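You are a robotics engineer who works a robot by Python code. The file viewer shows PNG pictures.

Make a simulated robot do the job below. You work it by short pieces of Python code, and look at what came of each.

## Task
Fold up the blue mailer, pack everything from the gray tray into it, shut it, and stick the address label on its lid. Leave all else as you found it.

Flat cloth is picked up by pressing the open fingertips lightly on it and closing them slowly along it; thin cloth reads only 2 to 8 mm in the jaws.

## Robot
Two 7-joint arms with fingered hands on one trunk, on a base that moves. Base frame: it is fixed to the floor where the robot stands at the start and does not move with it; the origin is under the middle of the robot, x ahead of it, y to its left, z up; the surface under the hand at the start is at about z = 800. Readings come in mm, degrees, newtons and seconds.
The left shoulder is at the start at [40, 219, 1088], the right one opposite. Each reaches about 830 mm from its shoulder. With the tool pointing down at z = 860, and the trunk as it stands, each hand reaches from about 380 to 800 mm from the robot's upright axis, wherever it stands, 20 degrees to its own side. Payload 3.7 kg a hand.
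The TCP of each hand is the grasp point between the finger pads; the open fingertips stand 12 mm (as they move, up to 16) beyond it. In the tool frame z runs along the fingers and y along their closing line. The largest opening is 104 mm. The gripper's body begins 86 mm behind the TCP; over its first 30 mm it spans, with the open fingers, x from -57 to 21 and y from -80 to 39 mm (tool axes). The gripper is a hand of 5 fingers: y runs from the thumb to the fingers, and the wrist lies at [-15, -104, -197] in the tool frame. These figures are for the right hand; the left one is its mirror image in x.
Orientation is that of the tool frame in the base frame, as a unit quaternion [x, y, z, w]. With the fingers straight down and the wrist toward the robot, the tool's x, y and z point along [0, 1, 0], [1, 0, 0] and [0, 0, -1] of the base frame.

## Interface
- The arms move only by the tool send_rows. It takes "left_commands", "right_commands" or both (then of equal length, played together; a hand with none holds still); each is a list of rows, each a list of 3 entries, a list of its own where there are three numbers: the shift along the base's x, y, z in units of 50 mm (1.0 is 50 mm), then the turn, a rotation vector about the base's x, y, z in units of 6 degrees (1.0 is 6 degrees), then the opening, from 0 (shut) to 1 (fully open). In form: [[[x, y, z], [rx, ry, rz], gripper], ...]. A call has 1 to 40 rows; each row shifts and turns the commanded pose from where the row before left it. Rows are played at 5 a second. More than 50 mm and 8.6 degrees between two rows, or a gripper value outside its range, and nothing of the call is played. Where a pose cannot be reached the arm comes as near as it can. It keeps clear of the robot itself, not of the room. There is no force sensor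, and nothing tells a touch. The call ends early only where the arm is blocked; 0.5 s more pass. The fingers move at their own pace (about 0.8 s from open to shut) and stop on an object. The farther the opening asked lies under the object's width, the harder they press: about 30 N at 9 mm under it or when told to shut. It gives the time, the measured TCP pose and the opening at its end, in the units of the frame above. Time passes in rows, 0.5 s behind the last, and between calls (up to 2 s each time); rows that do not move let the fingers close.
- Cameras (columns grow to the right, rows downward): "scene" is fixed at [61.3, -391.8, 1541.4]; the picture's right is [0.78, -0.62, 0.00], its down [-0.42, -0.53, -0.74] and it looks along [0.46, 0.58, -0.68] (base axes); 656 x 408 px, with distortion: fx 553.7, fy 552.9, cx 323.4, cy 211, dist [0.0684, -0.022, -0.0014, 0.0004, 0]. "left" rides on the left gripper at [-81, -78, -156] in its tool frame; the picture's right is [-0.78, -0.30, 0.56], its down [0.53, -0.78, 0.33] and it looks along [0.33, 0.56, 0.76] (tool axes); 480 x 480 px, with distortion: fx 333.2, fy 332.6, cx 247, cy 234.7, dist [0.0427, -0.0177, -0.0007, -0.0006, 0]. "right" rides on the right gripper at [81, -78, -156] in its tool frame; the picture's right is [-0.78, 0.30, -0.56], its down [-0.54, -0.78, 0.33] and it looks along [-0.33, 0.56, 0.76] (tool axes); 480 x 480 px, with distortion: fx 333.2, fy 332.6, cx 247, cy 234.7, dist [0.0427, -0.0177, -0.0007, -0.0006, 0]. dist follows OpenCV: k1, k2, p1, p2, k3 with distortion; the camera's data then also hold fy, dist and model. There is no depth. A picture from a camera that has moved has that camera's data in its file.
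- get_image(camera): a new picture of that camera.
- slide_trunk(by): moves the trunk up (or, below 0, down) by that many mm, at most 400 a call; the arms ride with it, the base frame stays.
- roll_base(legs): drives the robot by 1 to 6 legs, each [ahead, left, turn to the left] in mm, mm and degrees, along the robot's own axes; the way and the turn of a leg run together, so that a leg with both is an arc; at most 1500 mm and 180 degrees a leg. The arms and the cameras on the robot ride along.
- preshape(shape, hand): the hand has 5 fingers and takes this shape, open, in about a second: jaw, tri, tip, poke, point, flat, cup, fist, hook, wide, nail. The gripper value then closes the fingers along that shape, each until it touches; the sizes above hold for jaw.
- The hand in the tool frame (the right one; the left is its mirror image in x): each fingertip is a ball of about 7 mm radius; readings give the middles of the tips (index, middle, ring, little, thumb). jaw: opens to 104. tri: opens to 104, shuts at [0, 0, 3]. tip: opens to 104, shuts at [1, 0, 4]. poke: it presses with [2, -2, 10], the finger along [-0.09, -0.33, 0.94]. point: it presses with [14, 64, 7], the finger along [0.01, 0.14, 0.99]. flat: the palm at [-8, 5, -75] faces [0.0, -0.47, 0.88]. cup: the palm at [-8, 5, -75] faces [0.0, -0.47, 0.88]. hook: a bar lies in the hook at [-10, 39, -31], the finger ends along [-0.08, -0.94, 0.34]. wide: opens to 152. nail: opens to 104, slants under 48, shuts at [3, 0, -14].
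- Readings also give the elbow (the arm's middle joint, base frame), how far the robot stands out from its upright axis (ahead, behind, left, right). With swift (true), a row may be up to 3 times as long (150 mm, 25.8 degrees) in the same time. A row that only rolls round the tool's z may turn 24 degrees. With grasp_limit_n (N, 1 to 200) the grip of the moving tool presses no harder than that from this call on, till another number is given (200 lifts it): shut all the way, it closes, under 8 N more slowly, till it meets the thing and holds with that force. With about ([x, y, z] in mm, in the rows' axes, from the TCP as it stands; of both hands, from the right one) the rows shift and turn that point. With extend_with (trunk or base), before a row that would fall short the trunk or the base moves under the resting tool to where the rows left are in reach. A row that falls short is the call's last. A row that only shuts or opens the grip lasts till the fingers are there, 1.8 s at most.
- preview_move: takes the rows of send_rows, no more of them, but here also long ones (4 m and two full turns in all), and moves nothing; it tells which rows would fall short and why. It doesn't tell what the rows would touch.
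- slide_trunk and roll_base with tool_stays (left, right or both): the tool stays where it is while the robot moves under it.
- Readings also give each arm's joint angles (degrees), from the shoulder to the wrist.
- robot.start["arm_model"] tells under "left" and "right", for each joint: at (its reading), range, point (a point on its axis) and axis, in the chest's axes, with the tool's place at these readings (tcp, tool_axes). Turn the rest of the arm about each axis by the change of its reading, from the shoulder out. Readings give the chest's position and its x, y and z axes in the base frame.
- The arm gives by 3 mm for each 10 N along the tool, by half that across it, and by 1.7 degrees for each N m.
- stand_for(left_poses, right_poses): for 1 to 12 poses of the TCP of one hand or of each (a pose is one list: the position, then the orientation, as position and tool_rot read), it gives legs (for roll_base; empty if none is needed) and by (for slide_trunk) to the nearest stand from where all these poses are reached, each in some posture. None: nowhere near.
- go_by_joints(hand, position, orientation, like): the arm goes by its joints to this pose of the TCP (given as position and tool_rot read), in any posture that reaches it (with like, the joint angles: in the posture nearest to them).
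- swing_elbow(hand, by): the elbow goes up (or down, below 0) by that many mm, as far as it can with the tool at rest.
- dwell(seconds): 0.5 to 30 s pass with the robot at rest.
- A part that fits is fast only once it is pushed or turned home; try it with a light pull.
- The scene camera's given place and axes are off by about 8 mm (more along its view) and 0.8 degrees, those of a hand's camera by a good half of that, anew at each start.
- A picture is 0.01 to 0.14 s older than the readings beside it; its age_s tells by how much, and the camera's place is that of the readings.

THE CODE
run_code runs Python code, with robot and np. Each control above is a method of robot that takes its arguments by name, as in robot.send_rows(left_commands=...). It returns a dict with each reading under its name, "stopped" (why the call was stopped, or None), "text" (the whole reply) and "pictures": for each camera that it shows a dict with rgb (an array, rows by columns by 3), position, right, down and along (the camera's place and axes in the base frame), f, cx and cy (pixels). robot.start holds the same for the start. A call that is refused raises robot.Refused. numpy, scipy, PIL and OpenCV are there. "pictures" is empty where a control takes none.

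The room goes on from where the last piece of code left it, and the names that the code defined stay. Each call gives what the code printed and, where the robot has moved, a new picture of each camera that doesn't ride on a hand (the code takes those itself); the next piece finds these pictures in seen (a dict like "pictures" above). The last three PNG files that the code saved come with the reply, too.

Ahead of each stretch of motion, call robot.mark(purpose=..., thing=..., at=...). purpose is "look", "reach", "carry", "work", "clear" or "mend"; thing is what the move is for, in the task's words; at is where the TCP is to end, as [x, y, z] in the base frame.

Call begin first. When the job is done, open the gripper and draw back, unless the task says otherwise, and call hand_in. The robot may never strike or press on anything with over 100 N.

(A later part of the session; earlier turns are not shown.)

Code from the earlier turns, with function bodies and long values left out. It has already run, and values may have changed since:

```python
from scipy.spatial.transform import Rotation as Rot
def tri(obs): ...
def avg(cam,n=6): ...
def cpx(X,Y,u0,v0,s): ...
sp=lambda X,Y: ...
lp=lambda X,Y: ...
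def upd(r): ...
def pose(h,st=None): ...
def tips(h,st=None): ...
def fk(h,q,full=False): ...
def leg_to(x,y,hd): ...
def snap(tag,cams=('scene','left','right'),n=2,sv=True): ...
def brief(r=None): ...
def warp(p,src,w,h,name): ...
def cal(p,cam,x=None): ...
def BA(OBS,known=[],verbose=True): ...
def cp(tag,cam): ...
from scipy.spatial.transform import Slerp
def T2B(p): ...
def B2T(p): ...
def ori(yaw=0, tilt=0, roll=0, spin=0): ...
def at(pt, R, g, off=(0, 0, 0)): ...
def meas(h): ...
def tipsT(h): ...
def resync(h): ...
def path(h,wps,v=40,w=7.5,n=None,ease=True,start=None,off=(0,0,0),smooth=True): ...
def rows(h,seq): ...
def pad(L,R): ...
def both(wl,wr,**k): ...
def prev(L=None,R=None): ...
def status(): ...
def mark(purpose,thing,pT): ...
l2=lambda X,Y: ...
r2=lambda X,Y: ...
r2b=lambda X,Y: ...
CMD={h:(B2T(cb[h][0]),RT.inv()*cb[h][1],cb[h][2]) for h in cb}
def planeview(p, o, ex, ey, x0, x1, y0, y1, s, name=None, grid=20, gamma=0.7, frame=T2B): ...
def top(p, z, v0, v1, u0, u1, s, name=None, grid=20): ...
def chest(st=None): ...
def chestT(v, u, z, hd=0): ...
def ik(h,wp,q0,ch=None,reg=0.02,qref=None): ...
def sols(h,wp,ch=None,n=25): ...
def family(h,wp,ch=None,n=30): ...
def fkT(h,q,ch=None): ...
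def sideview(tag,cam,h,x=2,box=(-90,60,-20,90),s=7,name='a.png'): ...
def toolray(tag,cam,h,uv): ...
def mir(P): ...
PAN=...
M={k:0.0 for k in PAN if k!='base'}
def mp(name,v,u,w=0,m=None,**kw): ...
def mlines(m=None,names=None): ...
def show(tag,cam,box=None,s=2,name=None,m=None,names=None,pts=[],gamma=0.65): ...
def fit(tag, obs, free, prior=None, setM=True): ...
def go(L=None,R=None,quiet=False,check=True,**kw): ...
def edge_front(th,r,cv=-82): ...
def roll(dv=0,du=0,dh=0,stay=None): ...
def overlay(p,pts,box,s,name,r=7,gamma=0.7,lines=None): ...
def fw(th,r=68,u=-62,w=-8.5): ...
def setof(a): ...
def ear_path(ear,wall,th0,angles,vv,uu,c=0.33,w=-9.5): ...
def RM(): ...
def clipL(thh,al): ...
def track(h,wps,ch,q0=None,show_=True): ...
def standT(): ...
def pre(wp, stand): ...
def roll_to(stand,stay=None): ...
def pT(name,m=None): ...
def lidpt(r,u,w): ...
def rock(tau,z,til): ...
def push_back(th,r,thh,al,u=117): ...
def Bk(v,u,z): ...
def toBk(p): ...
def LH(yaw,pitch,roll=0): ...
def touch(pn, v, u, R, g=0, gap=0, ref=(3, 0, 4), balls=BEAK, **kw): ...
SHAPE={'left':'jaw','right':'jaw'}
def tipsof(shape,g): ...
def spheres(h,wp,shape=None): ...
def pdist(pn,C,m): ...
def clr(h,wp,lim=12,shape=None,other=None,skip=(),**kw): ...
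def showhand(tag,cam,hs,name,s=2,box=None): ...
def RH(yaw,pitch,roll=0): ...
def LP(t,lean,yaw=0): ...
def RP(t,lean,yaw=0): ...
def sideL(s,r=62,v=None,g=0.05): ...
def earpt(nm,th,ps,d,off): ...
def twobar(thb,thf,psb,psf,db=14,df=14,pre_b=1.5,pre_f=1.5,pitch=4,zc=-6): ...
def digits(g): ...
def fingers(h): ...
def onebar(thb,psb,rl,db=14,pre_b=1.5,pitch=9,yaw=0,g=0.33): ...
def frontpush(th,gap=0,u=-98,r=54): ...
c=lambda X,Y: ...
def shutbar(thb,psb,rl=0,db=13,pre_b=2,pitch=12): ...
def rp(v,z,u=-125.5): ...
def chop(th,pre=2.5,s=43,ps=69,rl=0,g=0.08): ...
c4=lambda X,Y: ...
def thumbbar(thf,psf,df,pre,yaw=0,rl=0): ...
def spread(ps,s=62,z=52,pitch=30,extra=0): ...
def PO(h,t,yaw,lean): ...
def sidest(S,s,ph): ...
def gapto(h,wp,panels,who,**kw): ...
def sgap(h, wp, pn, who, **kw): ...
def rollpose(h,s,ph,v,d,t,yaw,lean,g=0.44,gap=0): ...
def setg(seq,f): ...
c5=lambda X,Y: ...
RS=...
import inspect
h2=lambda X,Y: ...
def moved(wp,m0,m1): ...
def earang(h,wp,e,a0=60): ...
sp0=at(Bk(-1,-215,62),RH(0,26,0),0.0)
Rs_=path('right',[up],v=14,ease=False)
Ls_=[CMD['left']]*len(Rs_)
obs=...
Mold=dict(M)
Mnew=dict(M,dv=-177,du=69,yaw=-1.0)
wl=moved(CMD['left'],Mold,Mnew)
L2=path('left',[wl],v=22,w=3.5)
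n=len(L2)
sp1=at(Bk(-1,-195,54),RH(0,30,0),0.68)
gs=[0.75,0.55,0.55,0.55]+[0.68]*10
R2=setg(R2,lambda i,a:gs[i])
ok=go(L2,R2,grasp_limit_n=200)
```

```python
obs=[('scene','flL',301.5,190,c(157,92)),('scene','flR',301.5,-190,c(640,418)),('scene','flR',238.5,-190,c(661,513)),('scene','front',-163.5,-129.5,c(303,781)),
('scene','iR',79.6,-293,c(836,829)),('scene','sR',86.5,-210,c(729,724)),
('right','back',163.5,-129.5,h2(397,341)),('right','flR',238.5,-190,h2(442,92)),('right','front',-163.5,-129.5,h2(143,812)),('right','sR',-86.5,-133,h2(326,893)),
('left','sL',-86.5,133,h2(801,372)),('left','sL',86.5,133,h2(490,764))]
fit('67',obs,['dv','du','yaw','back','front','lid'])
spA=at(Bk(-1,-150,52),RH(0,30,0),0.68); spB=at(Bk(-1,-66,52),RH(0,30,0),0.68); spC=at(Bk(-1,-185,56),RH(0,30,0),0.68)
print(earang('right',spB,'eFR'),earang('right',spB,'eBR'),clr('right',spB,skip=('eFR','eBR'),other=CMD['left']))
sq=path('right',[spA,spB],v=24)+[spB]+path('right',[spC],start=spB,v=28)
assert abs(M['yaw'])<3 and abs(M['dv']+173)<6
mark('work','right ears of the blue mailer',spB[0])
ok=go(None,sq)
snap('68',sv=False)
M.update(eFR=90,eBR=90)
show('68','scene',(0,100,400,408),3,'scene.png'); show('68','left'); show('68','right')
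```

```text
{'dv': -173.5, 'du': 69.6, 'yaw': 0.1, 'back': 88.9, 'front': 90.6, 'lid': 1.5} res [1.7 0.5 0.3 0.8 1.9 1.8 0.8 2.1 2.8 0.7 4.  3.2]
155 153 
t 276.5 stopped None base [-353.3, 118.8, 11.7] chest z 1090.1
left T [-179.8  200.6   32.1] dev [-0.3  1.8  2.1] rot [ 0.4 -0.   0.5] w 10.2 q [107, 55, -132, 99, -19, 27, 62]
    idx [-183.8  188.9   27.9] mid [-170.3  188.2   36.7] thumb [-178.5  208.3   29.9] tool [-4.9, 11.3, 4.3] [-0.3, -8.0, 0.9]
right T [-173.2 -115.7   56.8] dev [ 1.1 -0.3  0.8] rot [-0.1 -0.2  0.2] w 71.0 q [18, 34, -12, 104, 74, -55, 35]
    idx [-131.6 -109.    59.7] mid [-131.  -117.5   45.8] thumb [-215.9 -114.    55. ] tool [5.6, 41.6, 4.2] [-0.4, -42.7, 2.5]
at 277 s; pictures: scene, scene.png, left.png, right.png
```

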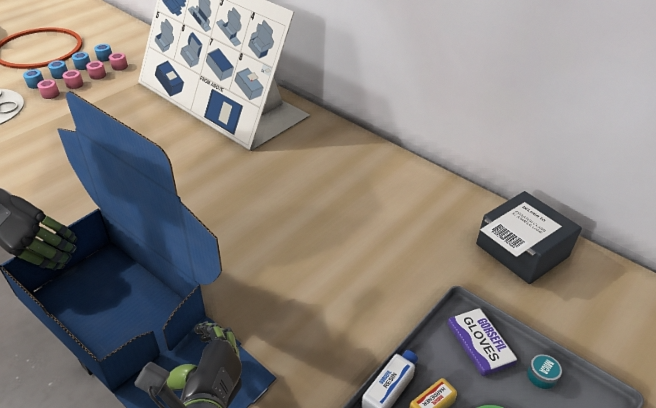

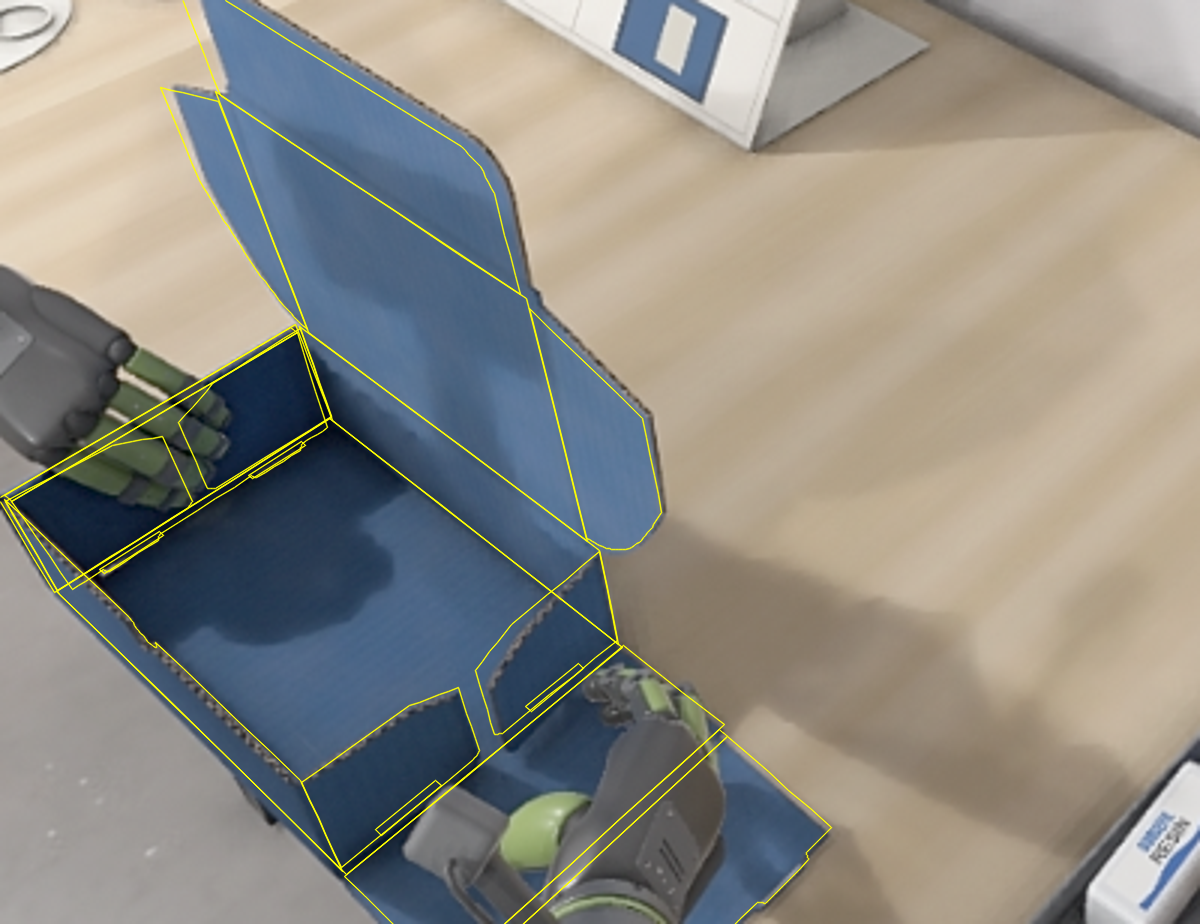

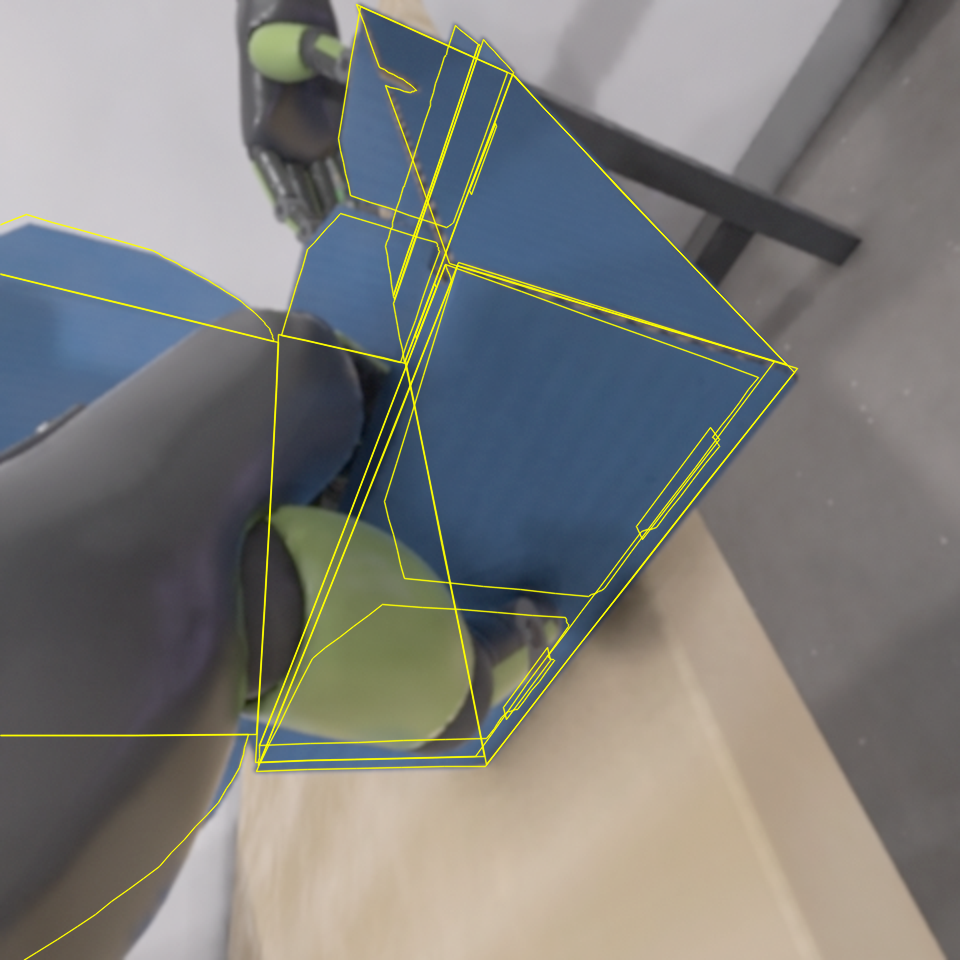

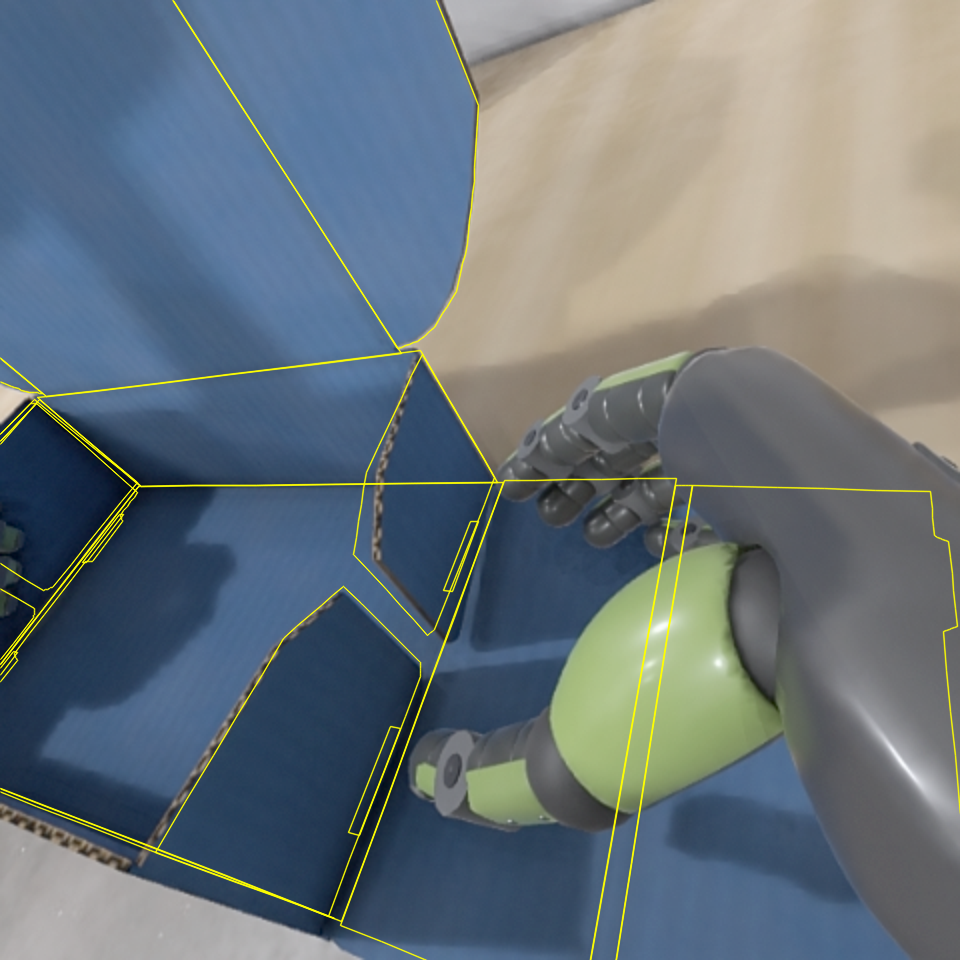

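```python
obs=[('scene','flL',301.5,190,c(174,88)),('scene','flR',301.5,-190,c(652,413)),('scene','flR',238.5,-190,c(664,508)),('scene','front',-163.5,-129.5,c(301,784)),
('scene','iR',79.6,-293,c(831,828)),
('right','back',163.5,-129.5,h2(417,350)),('right','flR',238.5,-190,h2(479,103)),('right','front',-163.5,-129.5,h2(140,866)),('right','sR',-86.5,-133,h2(334,938)),
('left','sL',-86.5,133,h2(799,371)),('left','sL',86.5,133,h2(490,764))]
fit('68',obs,['dv','du','yaw','back','front','lid'])
fit('68',[('right','eFR',-146,-210,h2(340,592)),('right','eFR',-92,-210,h2(420,670))],['eFR'])
fit('68',[('right','eBR',146,-210,h2(376,562)),('right','eBR',92,-210,h2(443,640)),('scene','eBR',92,-210,c(513,750))],['eBR'])
show('68','right',(140,150,300,400),4)
for dvv,u in [(-1,-66),(4,-66),(6,-66),(8,-62)]:
    w=at(Bk(dvv,u,52),RH(0,30,0),0.68); print(dvv,u,earang('right',w,'eFR'),earang('right',w,'eBR'))
```

```text
{'dv': -175.2, 'du': 70.3, 'yaw': -0.3, 'back': 87.2, 'front': 89.8, 'lid': 1.0} res [2.3 0.8 0.6 2.9 2.2 1.4 0.8 1.4 2.1 1.9 3.1]
{'eFR': 88.2} res [0.9 0.9]
{'eBR': 81.8} res [5.5 1.8 3.4]
-1 -66 154 152
4 -66 151 155
6 -66 150 156
8 -62 149 159
at 277 s; pictures: right.png
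```

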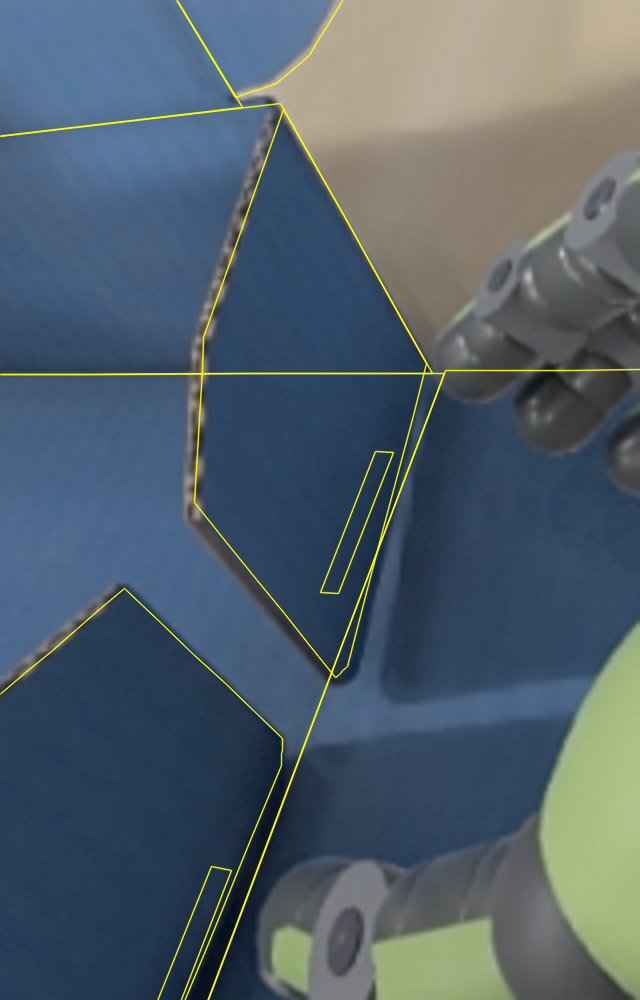

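```python
M.update(eBR=89)
WR=[rollpose('right',*a)[0] for a in RS]
for a,w in zip(RS,WR): print(a[:2],np.round(w[0],1), clr('right',w,lim=8,other=CMD['left'],**sidest('R',a[0],a[1])))
w0=WR[0]
def sh(w,d,g=None): return (w[0]+np.array(d,float),w[1],w[2] if g is None else g)
for d in [(0,0,-20),(-4,0,-24),(-40,0,-24),(-50,0,-10),(-50,0,30)]:
    print(d,clr('right',sh(w0,d),lim=14))
N,C,r=spheres('right',sh(w0,(0,0,-22)))
for n_,c_,r_ in zip(N,C,r):
    if n_[-1]=='6' or n_.startswith(('cam','wr')): print(n_,np.round(c_),r_)
```

```text
(9, 0) [-246.9 -170.3  -24.7] iR:mid3 0, BENCH:lit6 2
(30, 0) [-244.2 -169.9   18.8] iR:idx5 0
(50, 6) [-226.2 -158.2   63.7] iR:idx6 -0
(70, 24) [-193.8 -115.8  101. ] iR:idx6 -0
(88, 42) [-177.2  -66.7  105.1] iR:idx6 -0
(90, 68) [-175.   -51.6   93.6] sR:th6 4, tR:th6 6, iR:idx6 0
(90, 92) [-176.9  -45.4   81.1] eFR:th6 5, eBR:th6 4, sR:th6 1, iR:idx6 -0
(90, 112) [-180.   -42.5   68.9] eFR:th6 1, sR:th6 1, iR:idx6 -0
(90, 132) [-182.2  -40.7   50. ] eFR:th6 1, sR:th6 0, tR:th2 4, iR:idx6 -0
(90, 143) [-182.7  -42.4   35.7] eFR:th2 1, sR:th2 -1, tR:th2 -0, iR:idx6 0
(0, 0, -20) iR:ring2 -4, BENCH:lit6 -3
(-4, 0, -24) iR:ring2 1, BENCH:lit6 1
(-40, 0, -24) iR:lit6 10
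(-50, 0, -10) iR:lit6 8
(-50, 0, 30) 
idx6 [-246. -161.  -18.] 7.0
mid6 [-233. -171.  -18.] 7.0
ring6 [-223. -185.  -16.] 7.0
lit6 [-221. -206.  -14.] 7.0
th6 [-248. -172.  -78.] 7.0
wr0 [-352. -317. -102.] 38.0
wr [-371. -340. -122.] 45.0
cam [-428. -251. -108.] 24.0
cam2 [-405. -280. -111.] 12.0
at 277 s; pictures: none, as the robot has not moved
```

```python
RS2=list(RS); RS2[0]=(9,0,-78,14,82,40,0); RS2[1]=(30,0,-68,22,76,37,0)
WR=[rollpose('right',*a)[0] for a in RS2]; w0=WR[0]; print(np.round(w0[0]))
spD=at(Bk(8,-62,52),RH(0,30,0),0.68); spA=at(Bk(4,-150,52),RH(0,30,0),0.68); spE=at(Bk(4,-170,60),RH(0,30,0),0.68)
sq=path('right',[spA,spD],v=26)+[spD]
Rm=Slerp([0,1],Rot.concatenate([spE[1],w0[1]]))
print(np.degrees((w0[1]*spE[1].inv()).magnitude()))
ap=[spE,(np.array([-215,-150,72.]),Rm(0.3),0.45),(np.array([-285,-175,45.]),Rm(0.75),0.3),(np.array([-305,-172,-15.]),Rm(1),0.44),sh(w0,(-28,0,-27))]
s2=path('right',ap,start=spD,v=34,w=8.3)
for w in s2: print(np.round(w[0]),round(w[2],2),clr('right',w,lim=12,skip=('eFR','eBR')), '|', round(gapto('right',w,['eFR','eBR'],('idx','mid','rin','lit','th'))))
print(prev(None,sq+s2)['text'][:300])
q,o=track('right',(sq+s2)[::3]+WR,chestT(*standT()[:2],1090-799.7,standT()[2]) if False else None) if False else (0,0)
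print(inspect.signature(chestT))
```

```text
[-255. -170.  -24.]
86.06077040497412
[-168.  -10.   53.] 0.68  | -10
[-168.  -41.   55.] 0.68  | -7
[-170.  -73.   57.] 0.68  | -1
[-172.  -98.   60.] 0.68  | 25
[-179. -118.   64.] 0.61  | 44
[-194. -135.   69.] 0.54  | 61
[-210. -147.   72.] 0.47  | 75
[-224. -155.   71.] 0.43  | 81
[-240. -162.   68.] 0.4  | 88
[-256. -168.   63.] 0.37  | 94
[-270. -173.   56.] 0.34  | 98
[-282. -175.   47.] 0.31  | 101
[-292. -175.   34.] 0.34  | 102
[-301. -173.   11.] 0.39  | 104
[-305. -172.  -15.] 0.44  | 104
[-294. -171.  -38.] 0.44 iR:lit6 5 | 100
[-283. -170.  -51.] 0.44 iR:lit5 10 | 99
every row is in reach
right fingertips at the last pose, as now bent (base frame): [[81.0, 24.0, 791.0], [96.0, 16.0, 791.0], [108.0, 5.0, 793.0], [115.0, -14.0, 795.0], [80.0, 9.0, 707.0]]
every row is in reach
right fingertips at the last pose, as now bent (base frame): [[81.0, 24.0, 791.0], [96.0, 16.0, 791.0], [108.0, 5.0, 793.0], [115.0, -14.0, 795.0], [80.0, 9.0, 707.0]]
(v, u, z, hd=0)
at 277 s; pictures: scene
```

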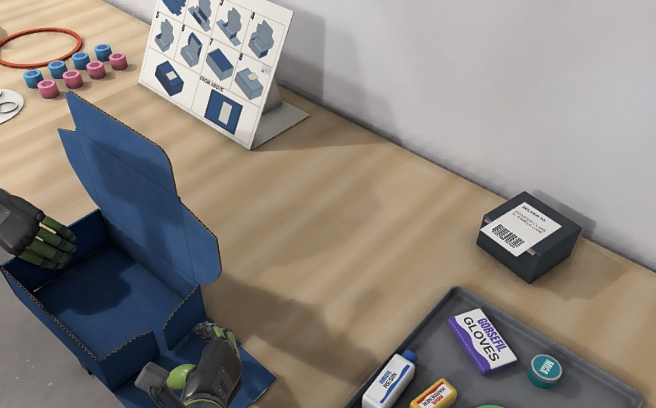

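```python
ap=[spE,(np.array([-215,-150,72.]),Rm(0.3),0.45),(np.array([-285,-175,45.]),Rm(0.75),0.3),(np.array([-307,-172,-25.]),Rm(1),0.44),sh(w0,(-34,0,-27))]
s2=path('right',ap,start=spD,v=34,w=8.3)
for w in s2[-5:]: print(np.round(w[0]),round(w[2],2),clr('right',w,lim=12,skip=('eFR','eBR')))
full=sq+s2+path('right',[sh(w0,(-4,0,-25))]+WR,start=s2[-1],v=22)
print(len(full))
q,o=track('right',full[::3],chestT(*standT()[:2],290,standT()[2]))
mark('work','right back ear of the blue mailer',spD[0])
ok=go(None,sq+s2)
mark('reach','right side wall of the blue mailer',w0[0])
snap('69',sv=False)
show('69','scene',(0,100,400,408),3,'scene.png'); show('69','left'); show('69','right')
```

```text
[-288. -175.   42.] 0.31 
[-299. -174.   17.] 0.37 
[-306. -173.  -14.] 0.42 
[-301. -171.  -38.] 0.44 
[-289. -170.  -51.] 0.44 
44
r [147   9 -40   8  83 -81  51] err 101.7 margin 6 elbow [-493. -233. -235.] wrist [-349. -269.   19.]
r [147   4 -40   8  83 -77  54] err 97.6 margin 6 elbow [-490. -205. -234.] wrist [-343. -215.   19.]
r [147   0 -42   8  84 -74  57] err 98.6 margin 6 elbow [-488. -182. -235.] wrist [-340. -170.   17.]
r [147   4 -41   8  84 -77  54] err 99.9 margin 6 elbow [-490. -205. -234.] wrist [-343. -215.   19.]
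r [149  10 -39   8  81 -78  44] err 93.4 margin 6 elbow [-500. -239. -232.] wrist [-362. -279.   24.]
r [152  13 -33   8  77 -75  23] err 50.0 margin 6 elbow [-519. -256. -226.] wrist [-399. -312.   36.]
r [145  21 -30  27  81 -73  12] err 0.0 margin 25 elbow [-494. -299. -252.] wrist [-422. -342.   29.]
r [116  35 -19  79  83 -60  14] err 0.0 margin 54 elbow [-422. -374. -376.] wrist [-434. -342.  -85.]
r [107  36 -17  84  84 -54  10] err 0.0 margin 59 elbow [-408. -381. -417.] wrist [-400. -340. -126.]
r [116  30 -20  67  87 -58   0] err 0.0 margin 53 elbow [-410. -351. -370.] wrist [-375. -344.  -79.]
r [146  16 -23   8  96 -70 -36] err 15.7 margin 6 elbow [-493. -277. -245.] wrist [-349. -352.   -0.]
r [145  12 -23   8  99 -67 -43] err 80.0 margin 6 elbow [-487. -256. -243.] wrist [-337. -312.    3.]
r [145   8 -28   8 101 -67 -51] err 118.8 margin 6 elbow [-483. -229. -240.] wrist [-329. -260.    8.]
r [148   4 -35   8  94 -73 -57] err 129.7 margin 6 elbow [-496. -208. -231.] wrist [-355. -219.   26.]
r [151   1 -41   8  85 -82 -56] err 133.1 margin 6 elbow [-510. -188. -224.] wrist [-381. -181.   40.]
t 281.8 stopped None base [-353.3, 118.7, 11.7] chest z 1089.8
left T [-179.2  200.1   31.3] dev [0.2 1.3 1.3] rot [ 0.4 -0.1  0.4] w 9.8 q [107, 55, -132, 99, -19, 27, 62]
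    idx [-183.   189.7   28.6] mid [-170.3  188.3   36.5] thumb [-176.3  207.5   29.2] tool [-4.0, 10.3, 2.9] [1.2, -8.0, 1.6]
right T [-289.9 -170.   -49.6] dev [-1.  0.  1.] rot [-0.1 -0.1  0.1] w 46.2 q [-8, 7, 18, 79, 133, -81, -114]
    idx [-289.5 -159.8  -20.5] mid [-275.7 -170.7  -19.1] thumb [-291.  -171.   -80.4] tool [6.3, 29.9, 3.9] [0.3, -30.7, 2.8]
at 282 s; pictures: scene, scene.png, left.png, right.png
```

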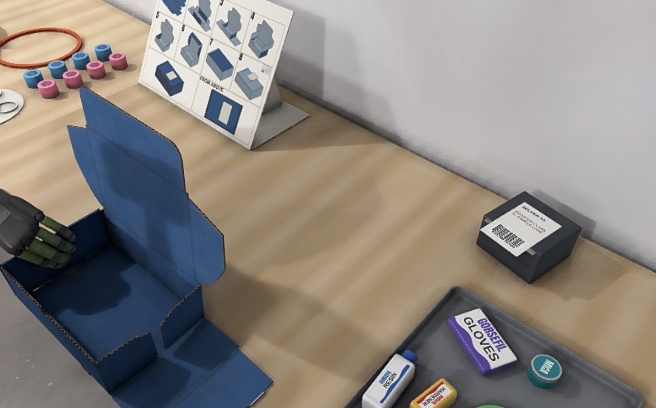

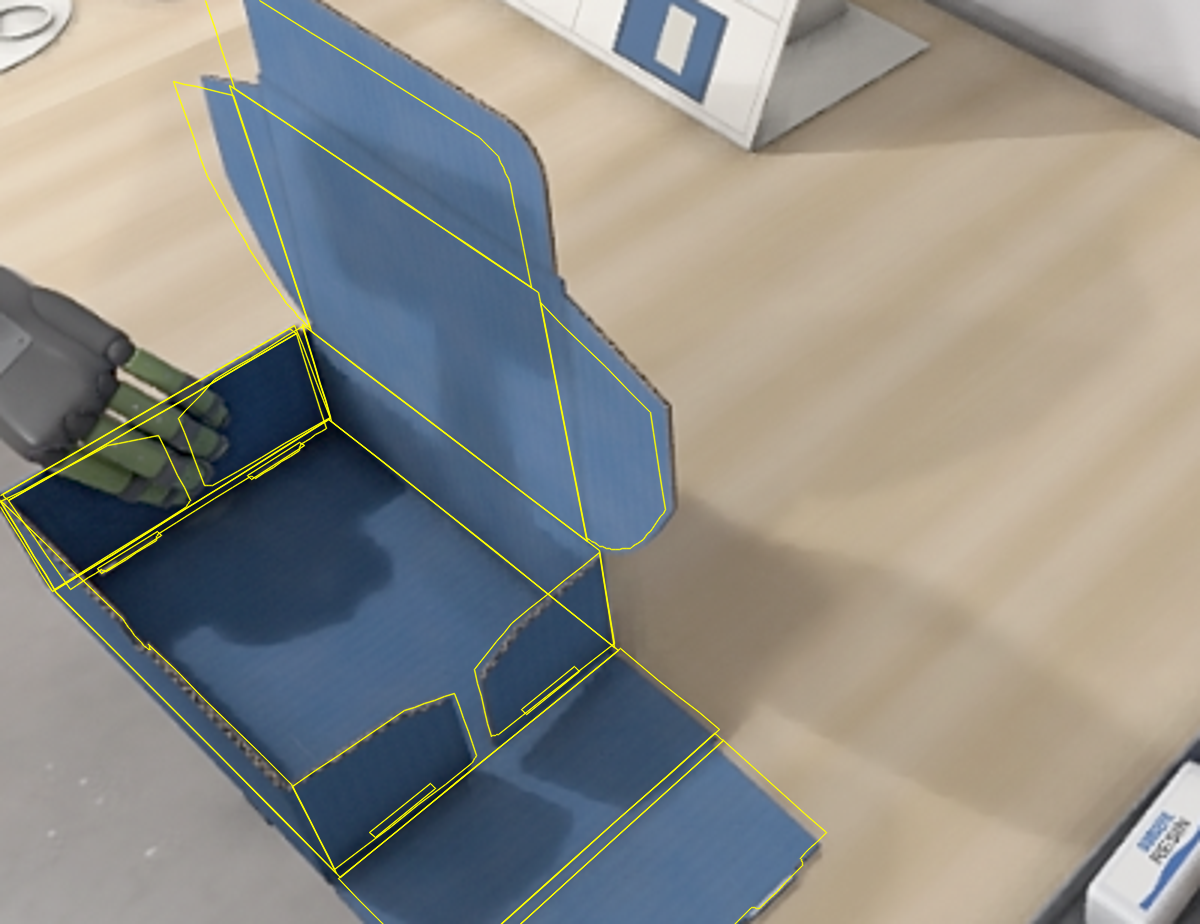

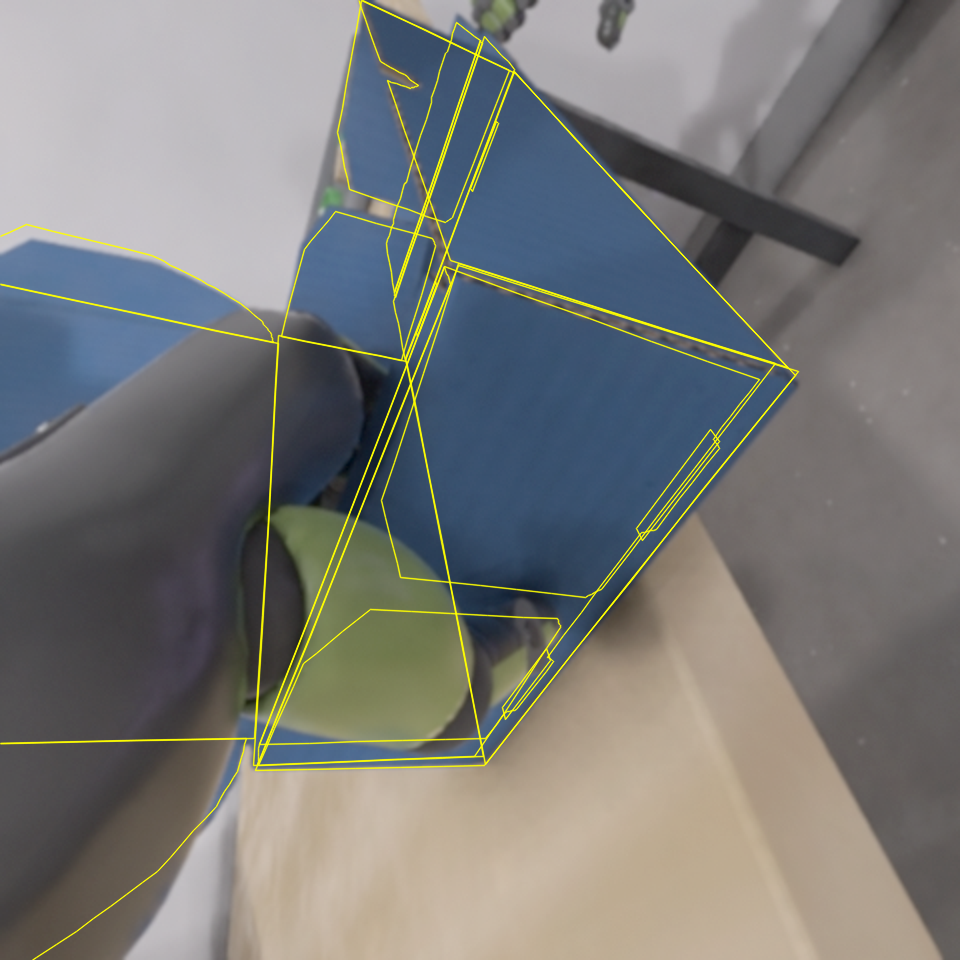

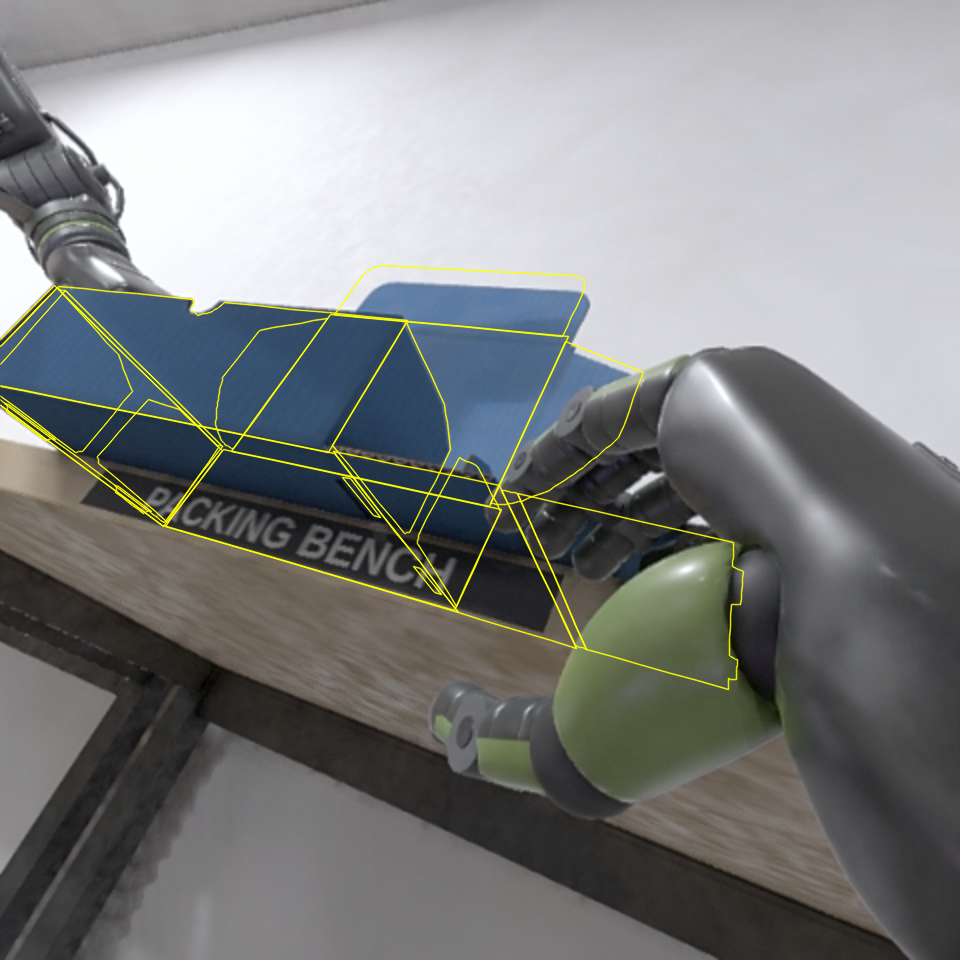

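```python
obs=[('scene','flL',301.5,190,c(203,77)),('scene','flR',301.5,-190,c(672,405)),('scene','flR',238.5,-190,c(677,505)),('scene','front',-163.5,-129.5,c(291,787)),
('scene','iR',79.6,-293,c(820,846)),('scene','back',163.5,-129.5,c(599,551)),
('right','front',-163.5,-129.5,h2(399,316)),('right','sR',-86.5,-133,h2(328,446)),('right','sL',-86.5,210,h2(56,286)),
('left','sL',-86.5,133,h2(799,381)),('left','sL',86.5,133,h2(487,765))]
fit('69',obs,['dv','du','yaw','back','front','lid'])
RS2[0]=(9,0,-76,14,82,40,0)
WR=[rollpose('right',*a)[0] for a in RS2]; w0=WR[0]
print(clr('right',sh(w0,(-4,0,-25))),clr('right',w0,**sidest('R',9,0)))
s3=path('right',[sh(w0,(-4,0,-25))]+WR[:7],v=20,w=7)
print(len(s3)); t=prev(None,s3+path('right',WR[7:],start=WR[6],v=12))
```

```text
{'dv': -176.3, 'du': 71.1, 'yaw': -1.3, 'back': 84.2, 'front': 90.7, 'lid': -0.6} res [2.1 1.2 0.8 2.2 1.9 0.3 1.4 1.  1.3 1.4 3.2]
iR:ring3 1 tR:idx6 10, iR:mid4 0, BENCH:lit6 11
18
every row is in reach
right fingertips at the last pose, as now bent (base frame): [[144.0, 189.0, 835.0], [159.0, 188.0, 843.0], [171.0, 186.0, 854.0], [179.0, 185.0, 873.0], [152.0, 128.0, 828.0]]
at 282 s; pictures: scene
```

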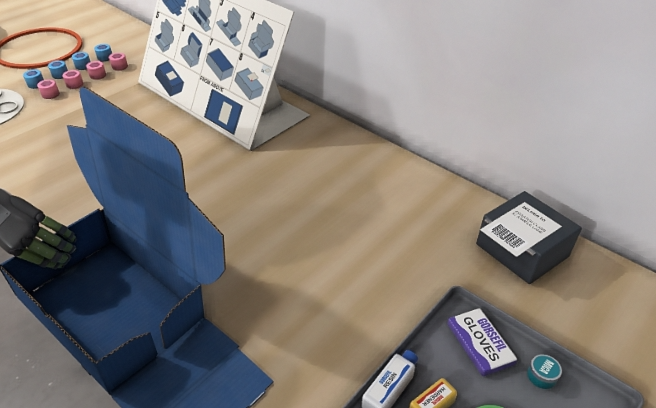

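```python
mark('work','right side wall of the blue mailer',WR[6][0])
ok=go(None,s3)
M.update(sR=90,tR=46,iR=46)
snap('70',sv=False)
show('70','scene',(0,100,400,408),3,'scene.png'); show('70','left'); show('70','right')
```

```text
t 285.9 stopped None base [-353.3, 118.7, 11.7] chest z 1088.9
left T [-178.5  200.1   32.3] dev [0.9 1.4 2.3] rot [-1.2 -0.   0.1] w 9.3 q [105, 56, -130, 99, -18, 28, 60]
    idx [-184.4  189.    29. ] mid [-171.   194.    38.1] thumb [-179.2  210.5   27. ] tool [-6.2, 11.1, 2.9] [-3.5, -10.9, 1.8]
right T [-181.1  -44.8   81.2] dev [-1.1 -0.2  0.1] rot [ 0.2 -0.1  0.1] w 46.9 q [28, 31, -23, 109, 81, -55, -66]
    idx [-185.5  -15.4   89.4] mid [-171.5  -18.    99.1] thumb [-178.4  -70.5   64.5] tool [6.3, 29.9, 3.9] [0.3, -30.7, 2.8]
at 286 s; pictures: scene, scene.png, left.png, right.png
```

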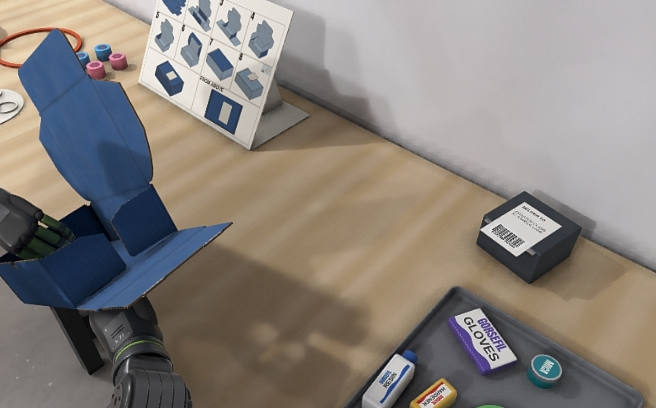

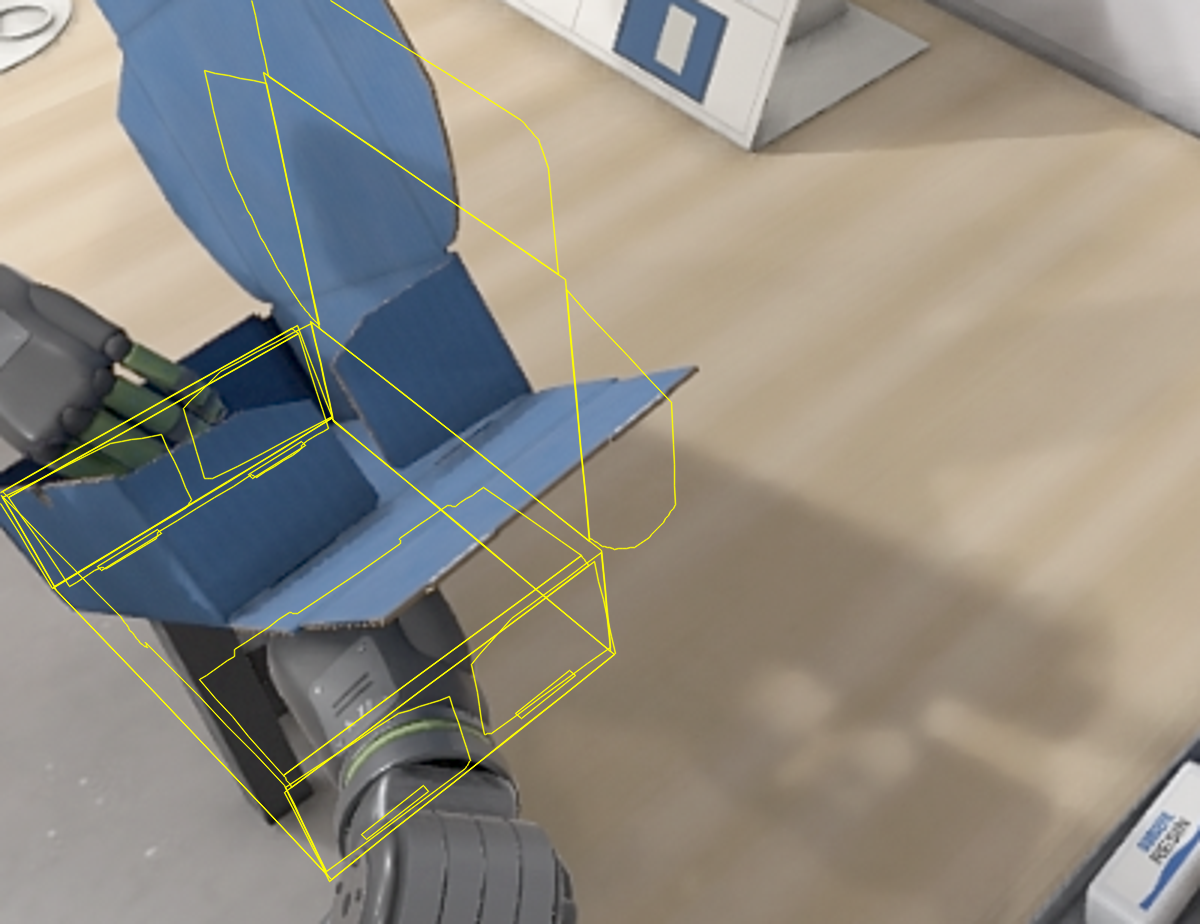

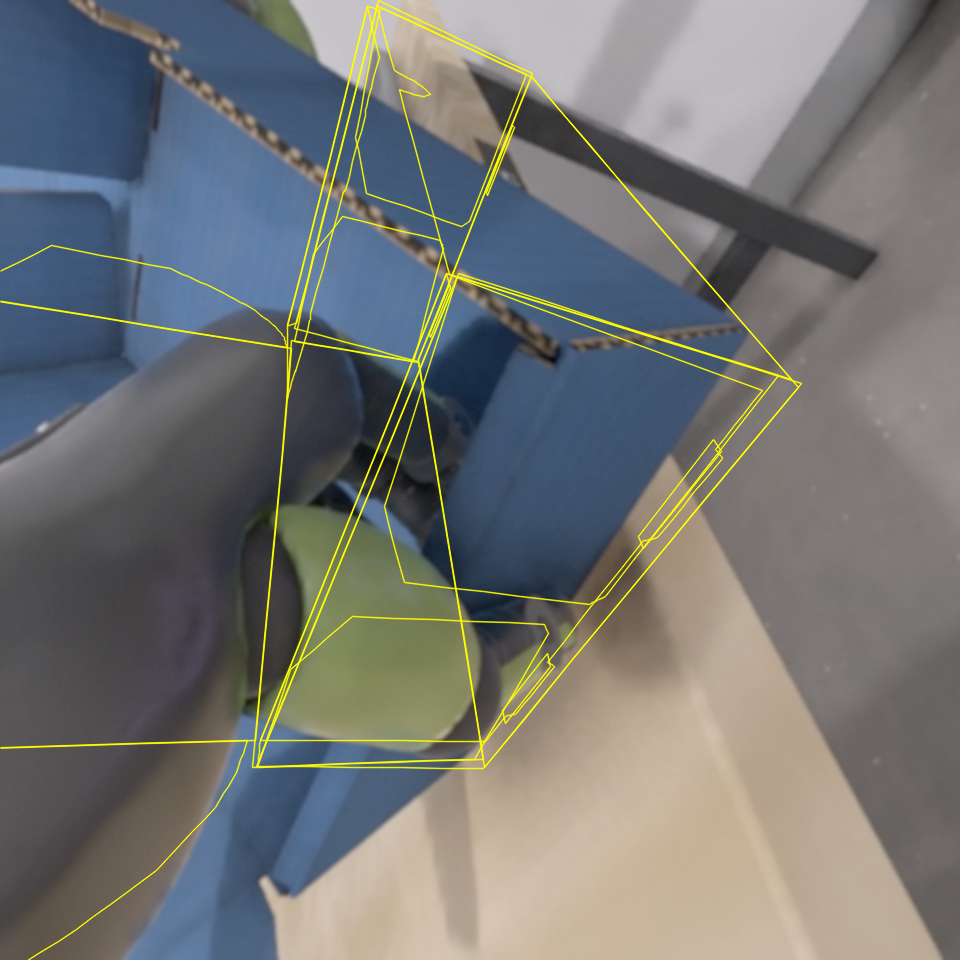

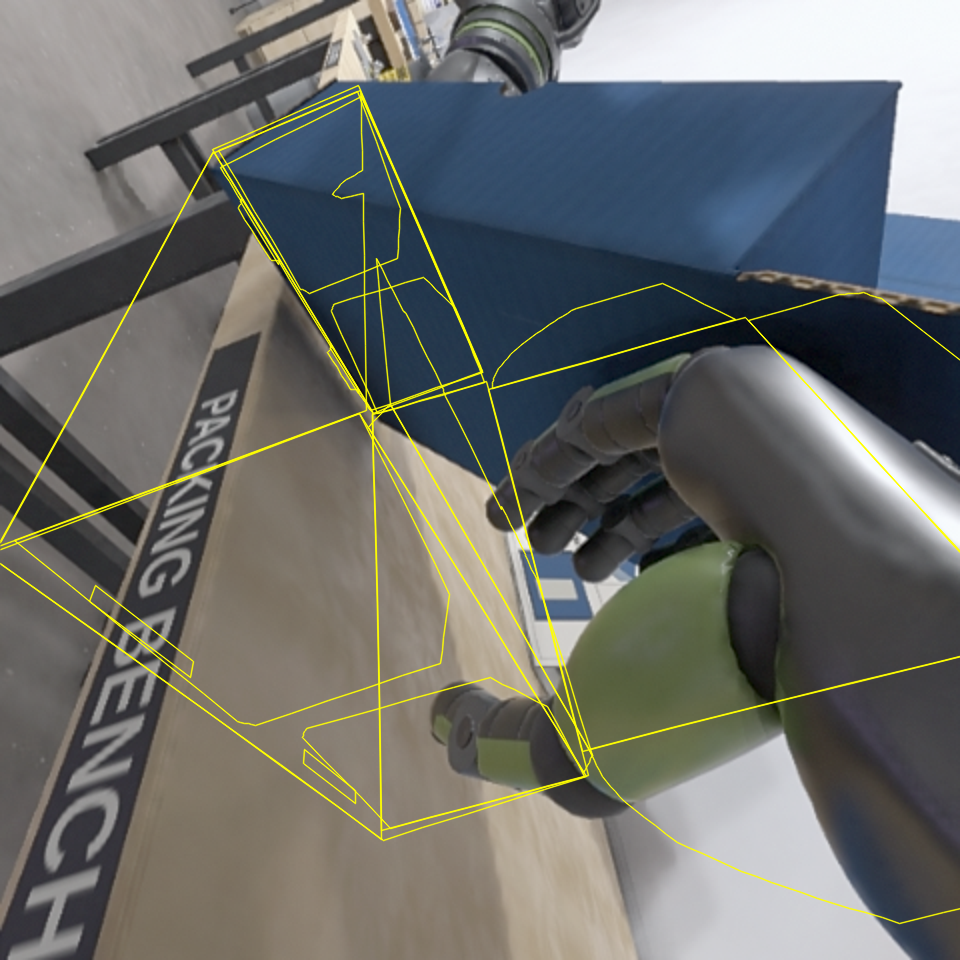

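```python
M.update(sR=0,tR=0,iR=0)
bk=[sh(WR[4],(0,-15,-24)),sh(WR[3],(0,-8,-28)),sh(WR[2],(-4,0,-10)),WR[1],WR[0],sh(w0,(-20,0,-27))]
s4=path('right',bk,v=20,w=7)
for w in s4: print(np.round(w[0]),clr('right',w,lim=8,skip=tuple(PAN)))
mark('mend','blue mailer',bk[-1][0])
ok=go(None,s4)
snap('71',sv=False)
show('71','scene',(0,100,400,408),3,'scene.png'); show('71','left'); show('71','right')
```

```text
[-180.  -50.   81.] 
[-180.  -61.   81.] 
[-180.  -76.   81.] 
[-183.  -93.   80.] 
[-192. -112.   76.] 
[-202. -128.   71.] 
[-216. -142.   65.] 
[-231. -153.   57.] 
[-241. -161.   45.] 
[-249. -167.   27.] 
[-253. -168.    8.] 
[-256. -168.  -13.] 
[-261. -168.  -31.] 
[-271. -168.  -44.] 
[-278. -168.  -51.] 
t 289.4 stopped None base [-353.3, 118.7, 11.7] chest z 1091.3
left T [-180.2  200.4   31.4] dev [-0.7  1.6  1.4] rot [0.3 0.1 0.1] w 9.4 q [106, 55, -131, 99, -19, 27, 62]
    idx [-184.8  189.    28.5] mid [-172.6  189.8   36.1] thumb [-177.5  208.3   29.7] tool [-4.7, 11.3, 2.9] [1.1, -8.4, 1.0]
right T [-278.6 -168.   -51.2] dev [-0.6 -0.  -0.6] rot [-0.3 -0.  -0.3] w 46.2 q [-8, 9, 14, 78, 137, -78, -117]
    idx [-278.  -157.6  -22.2] mid [-265.6 -168.3  -22. ] thumb [-279.8 -169.1  -82. ] tool [6.3, 29.9, 3.9] [0.3, -30.7, 2.8]
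at 289 s; pictures: scene, scene.png, left.png, right.png
```

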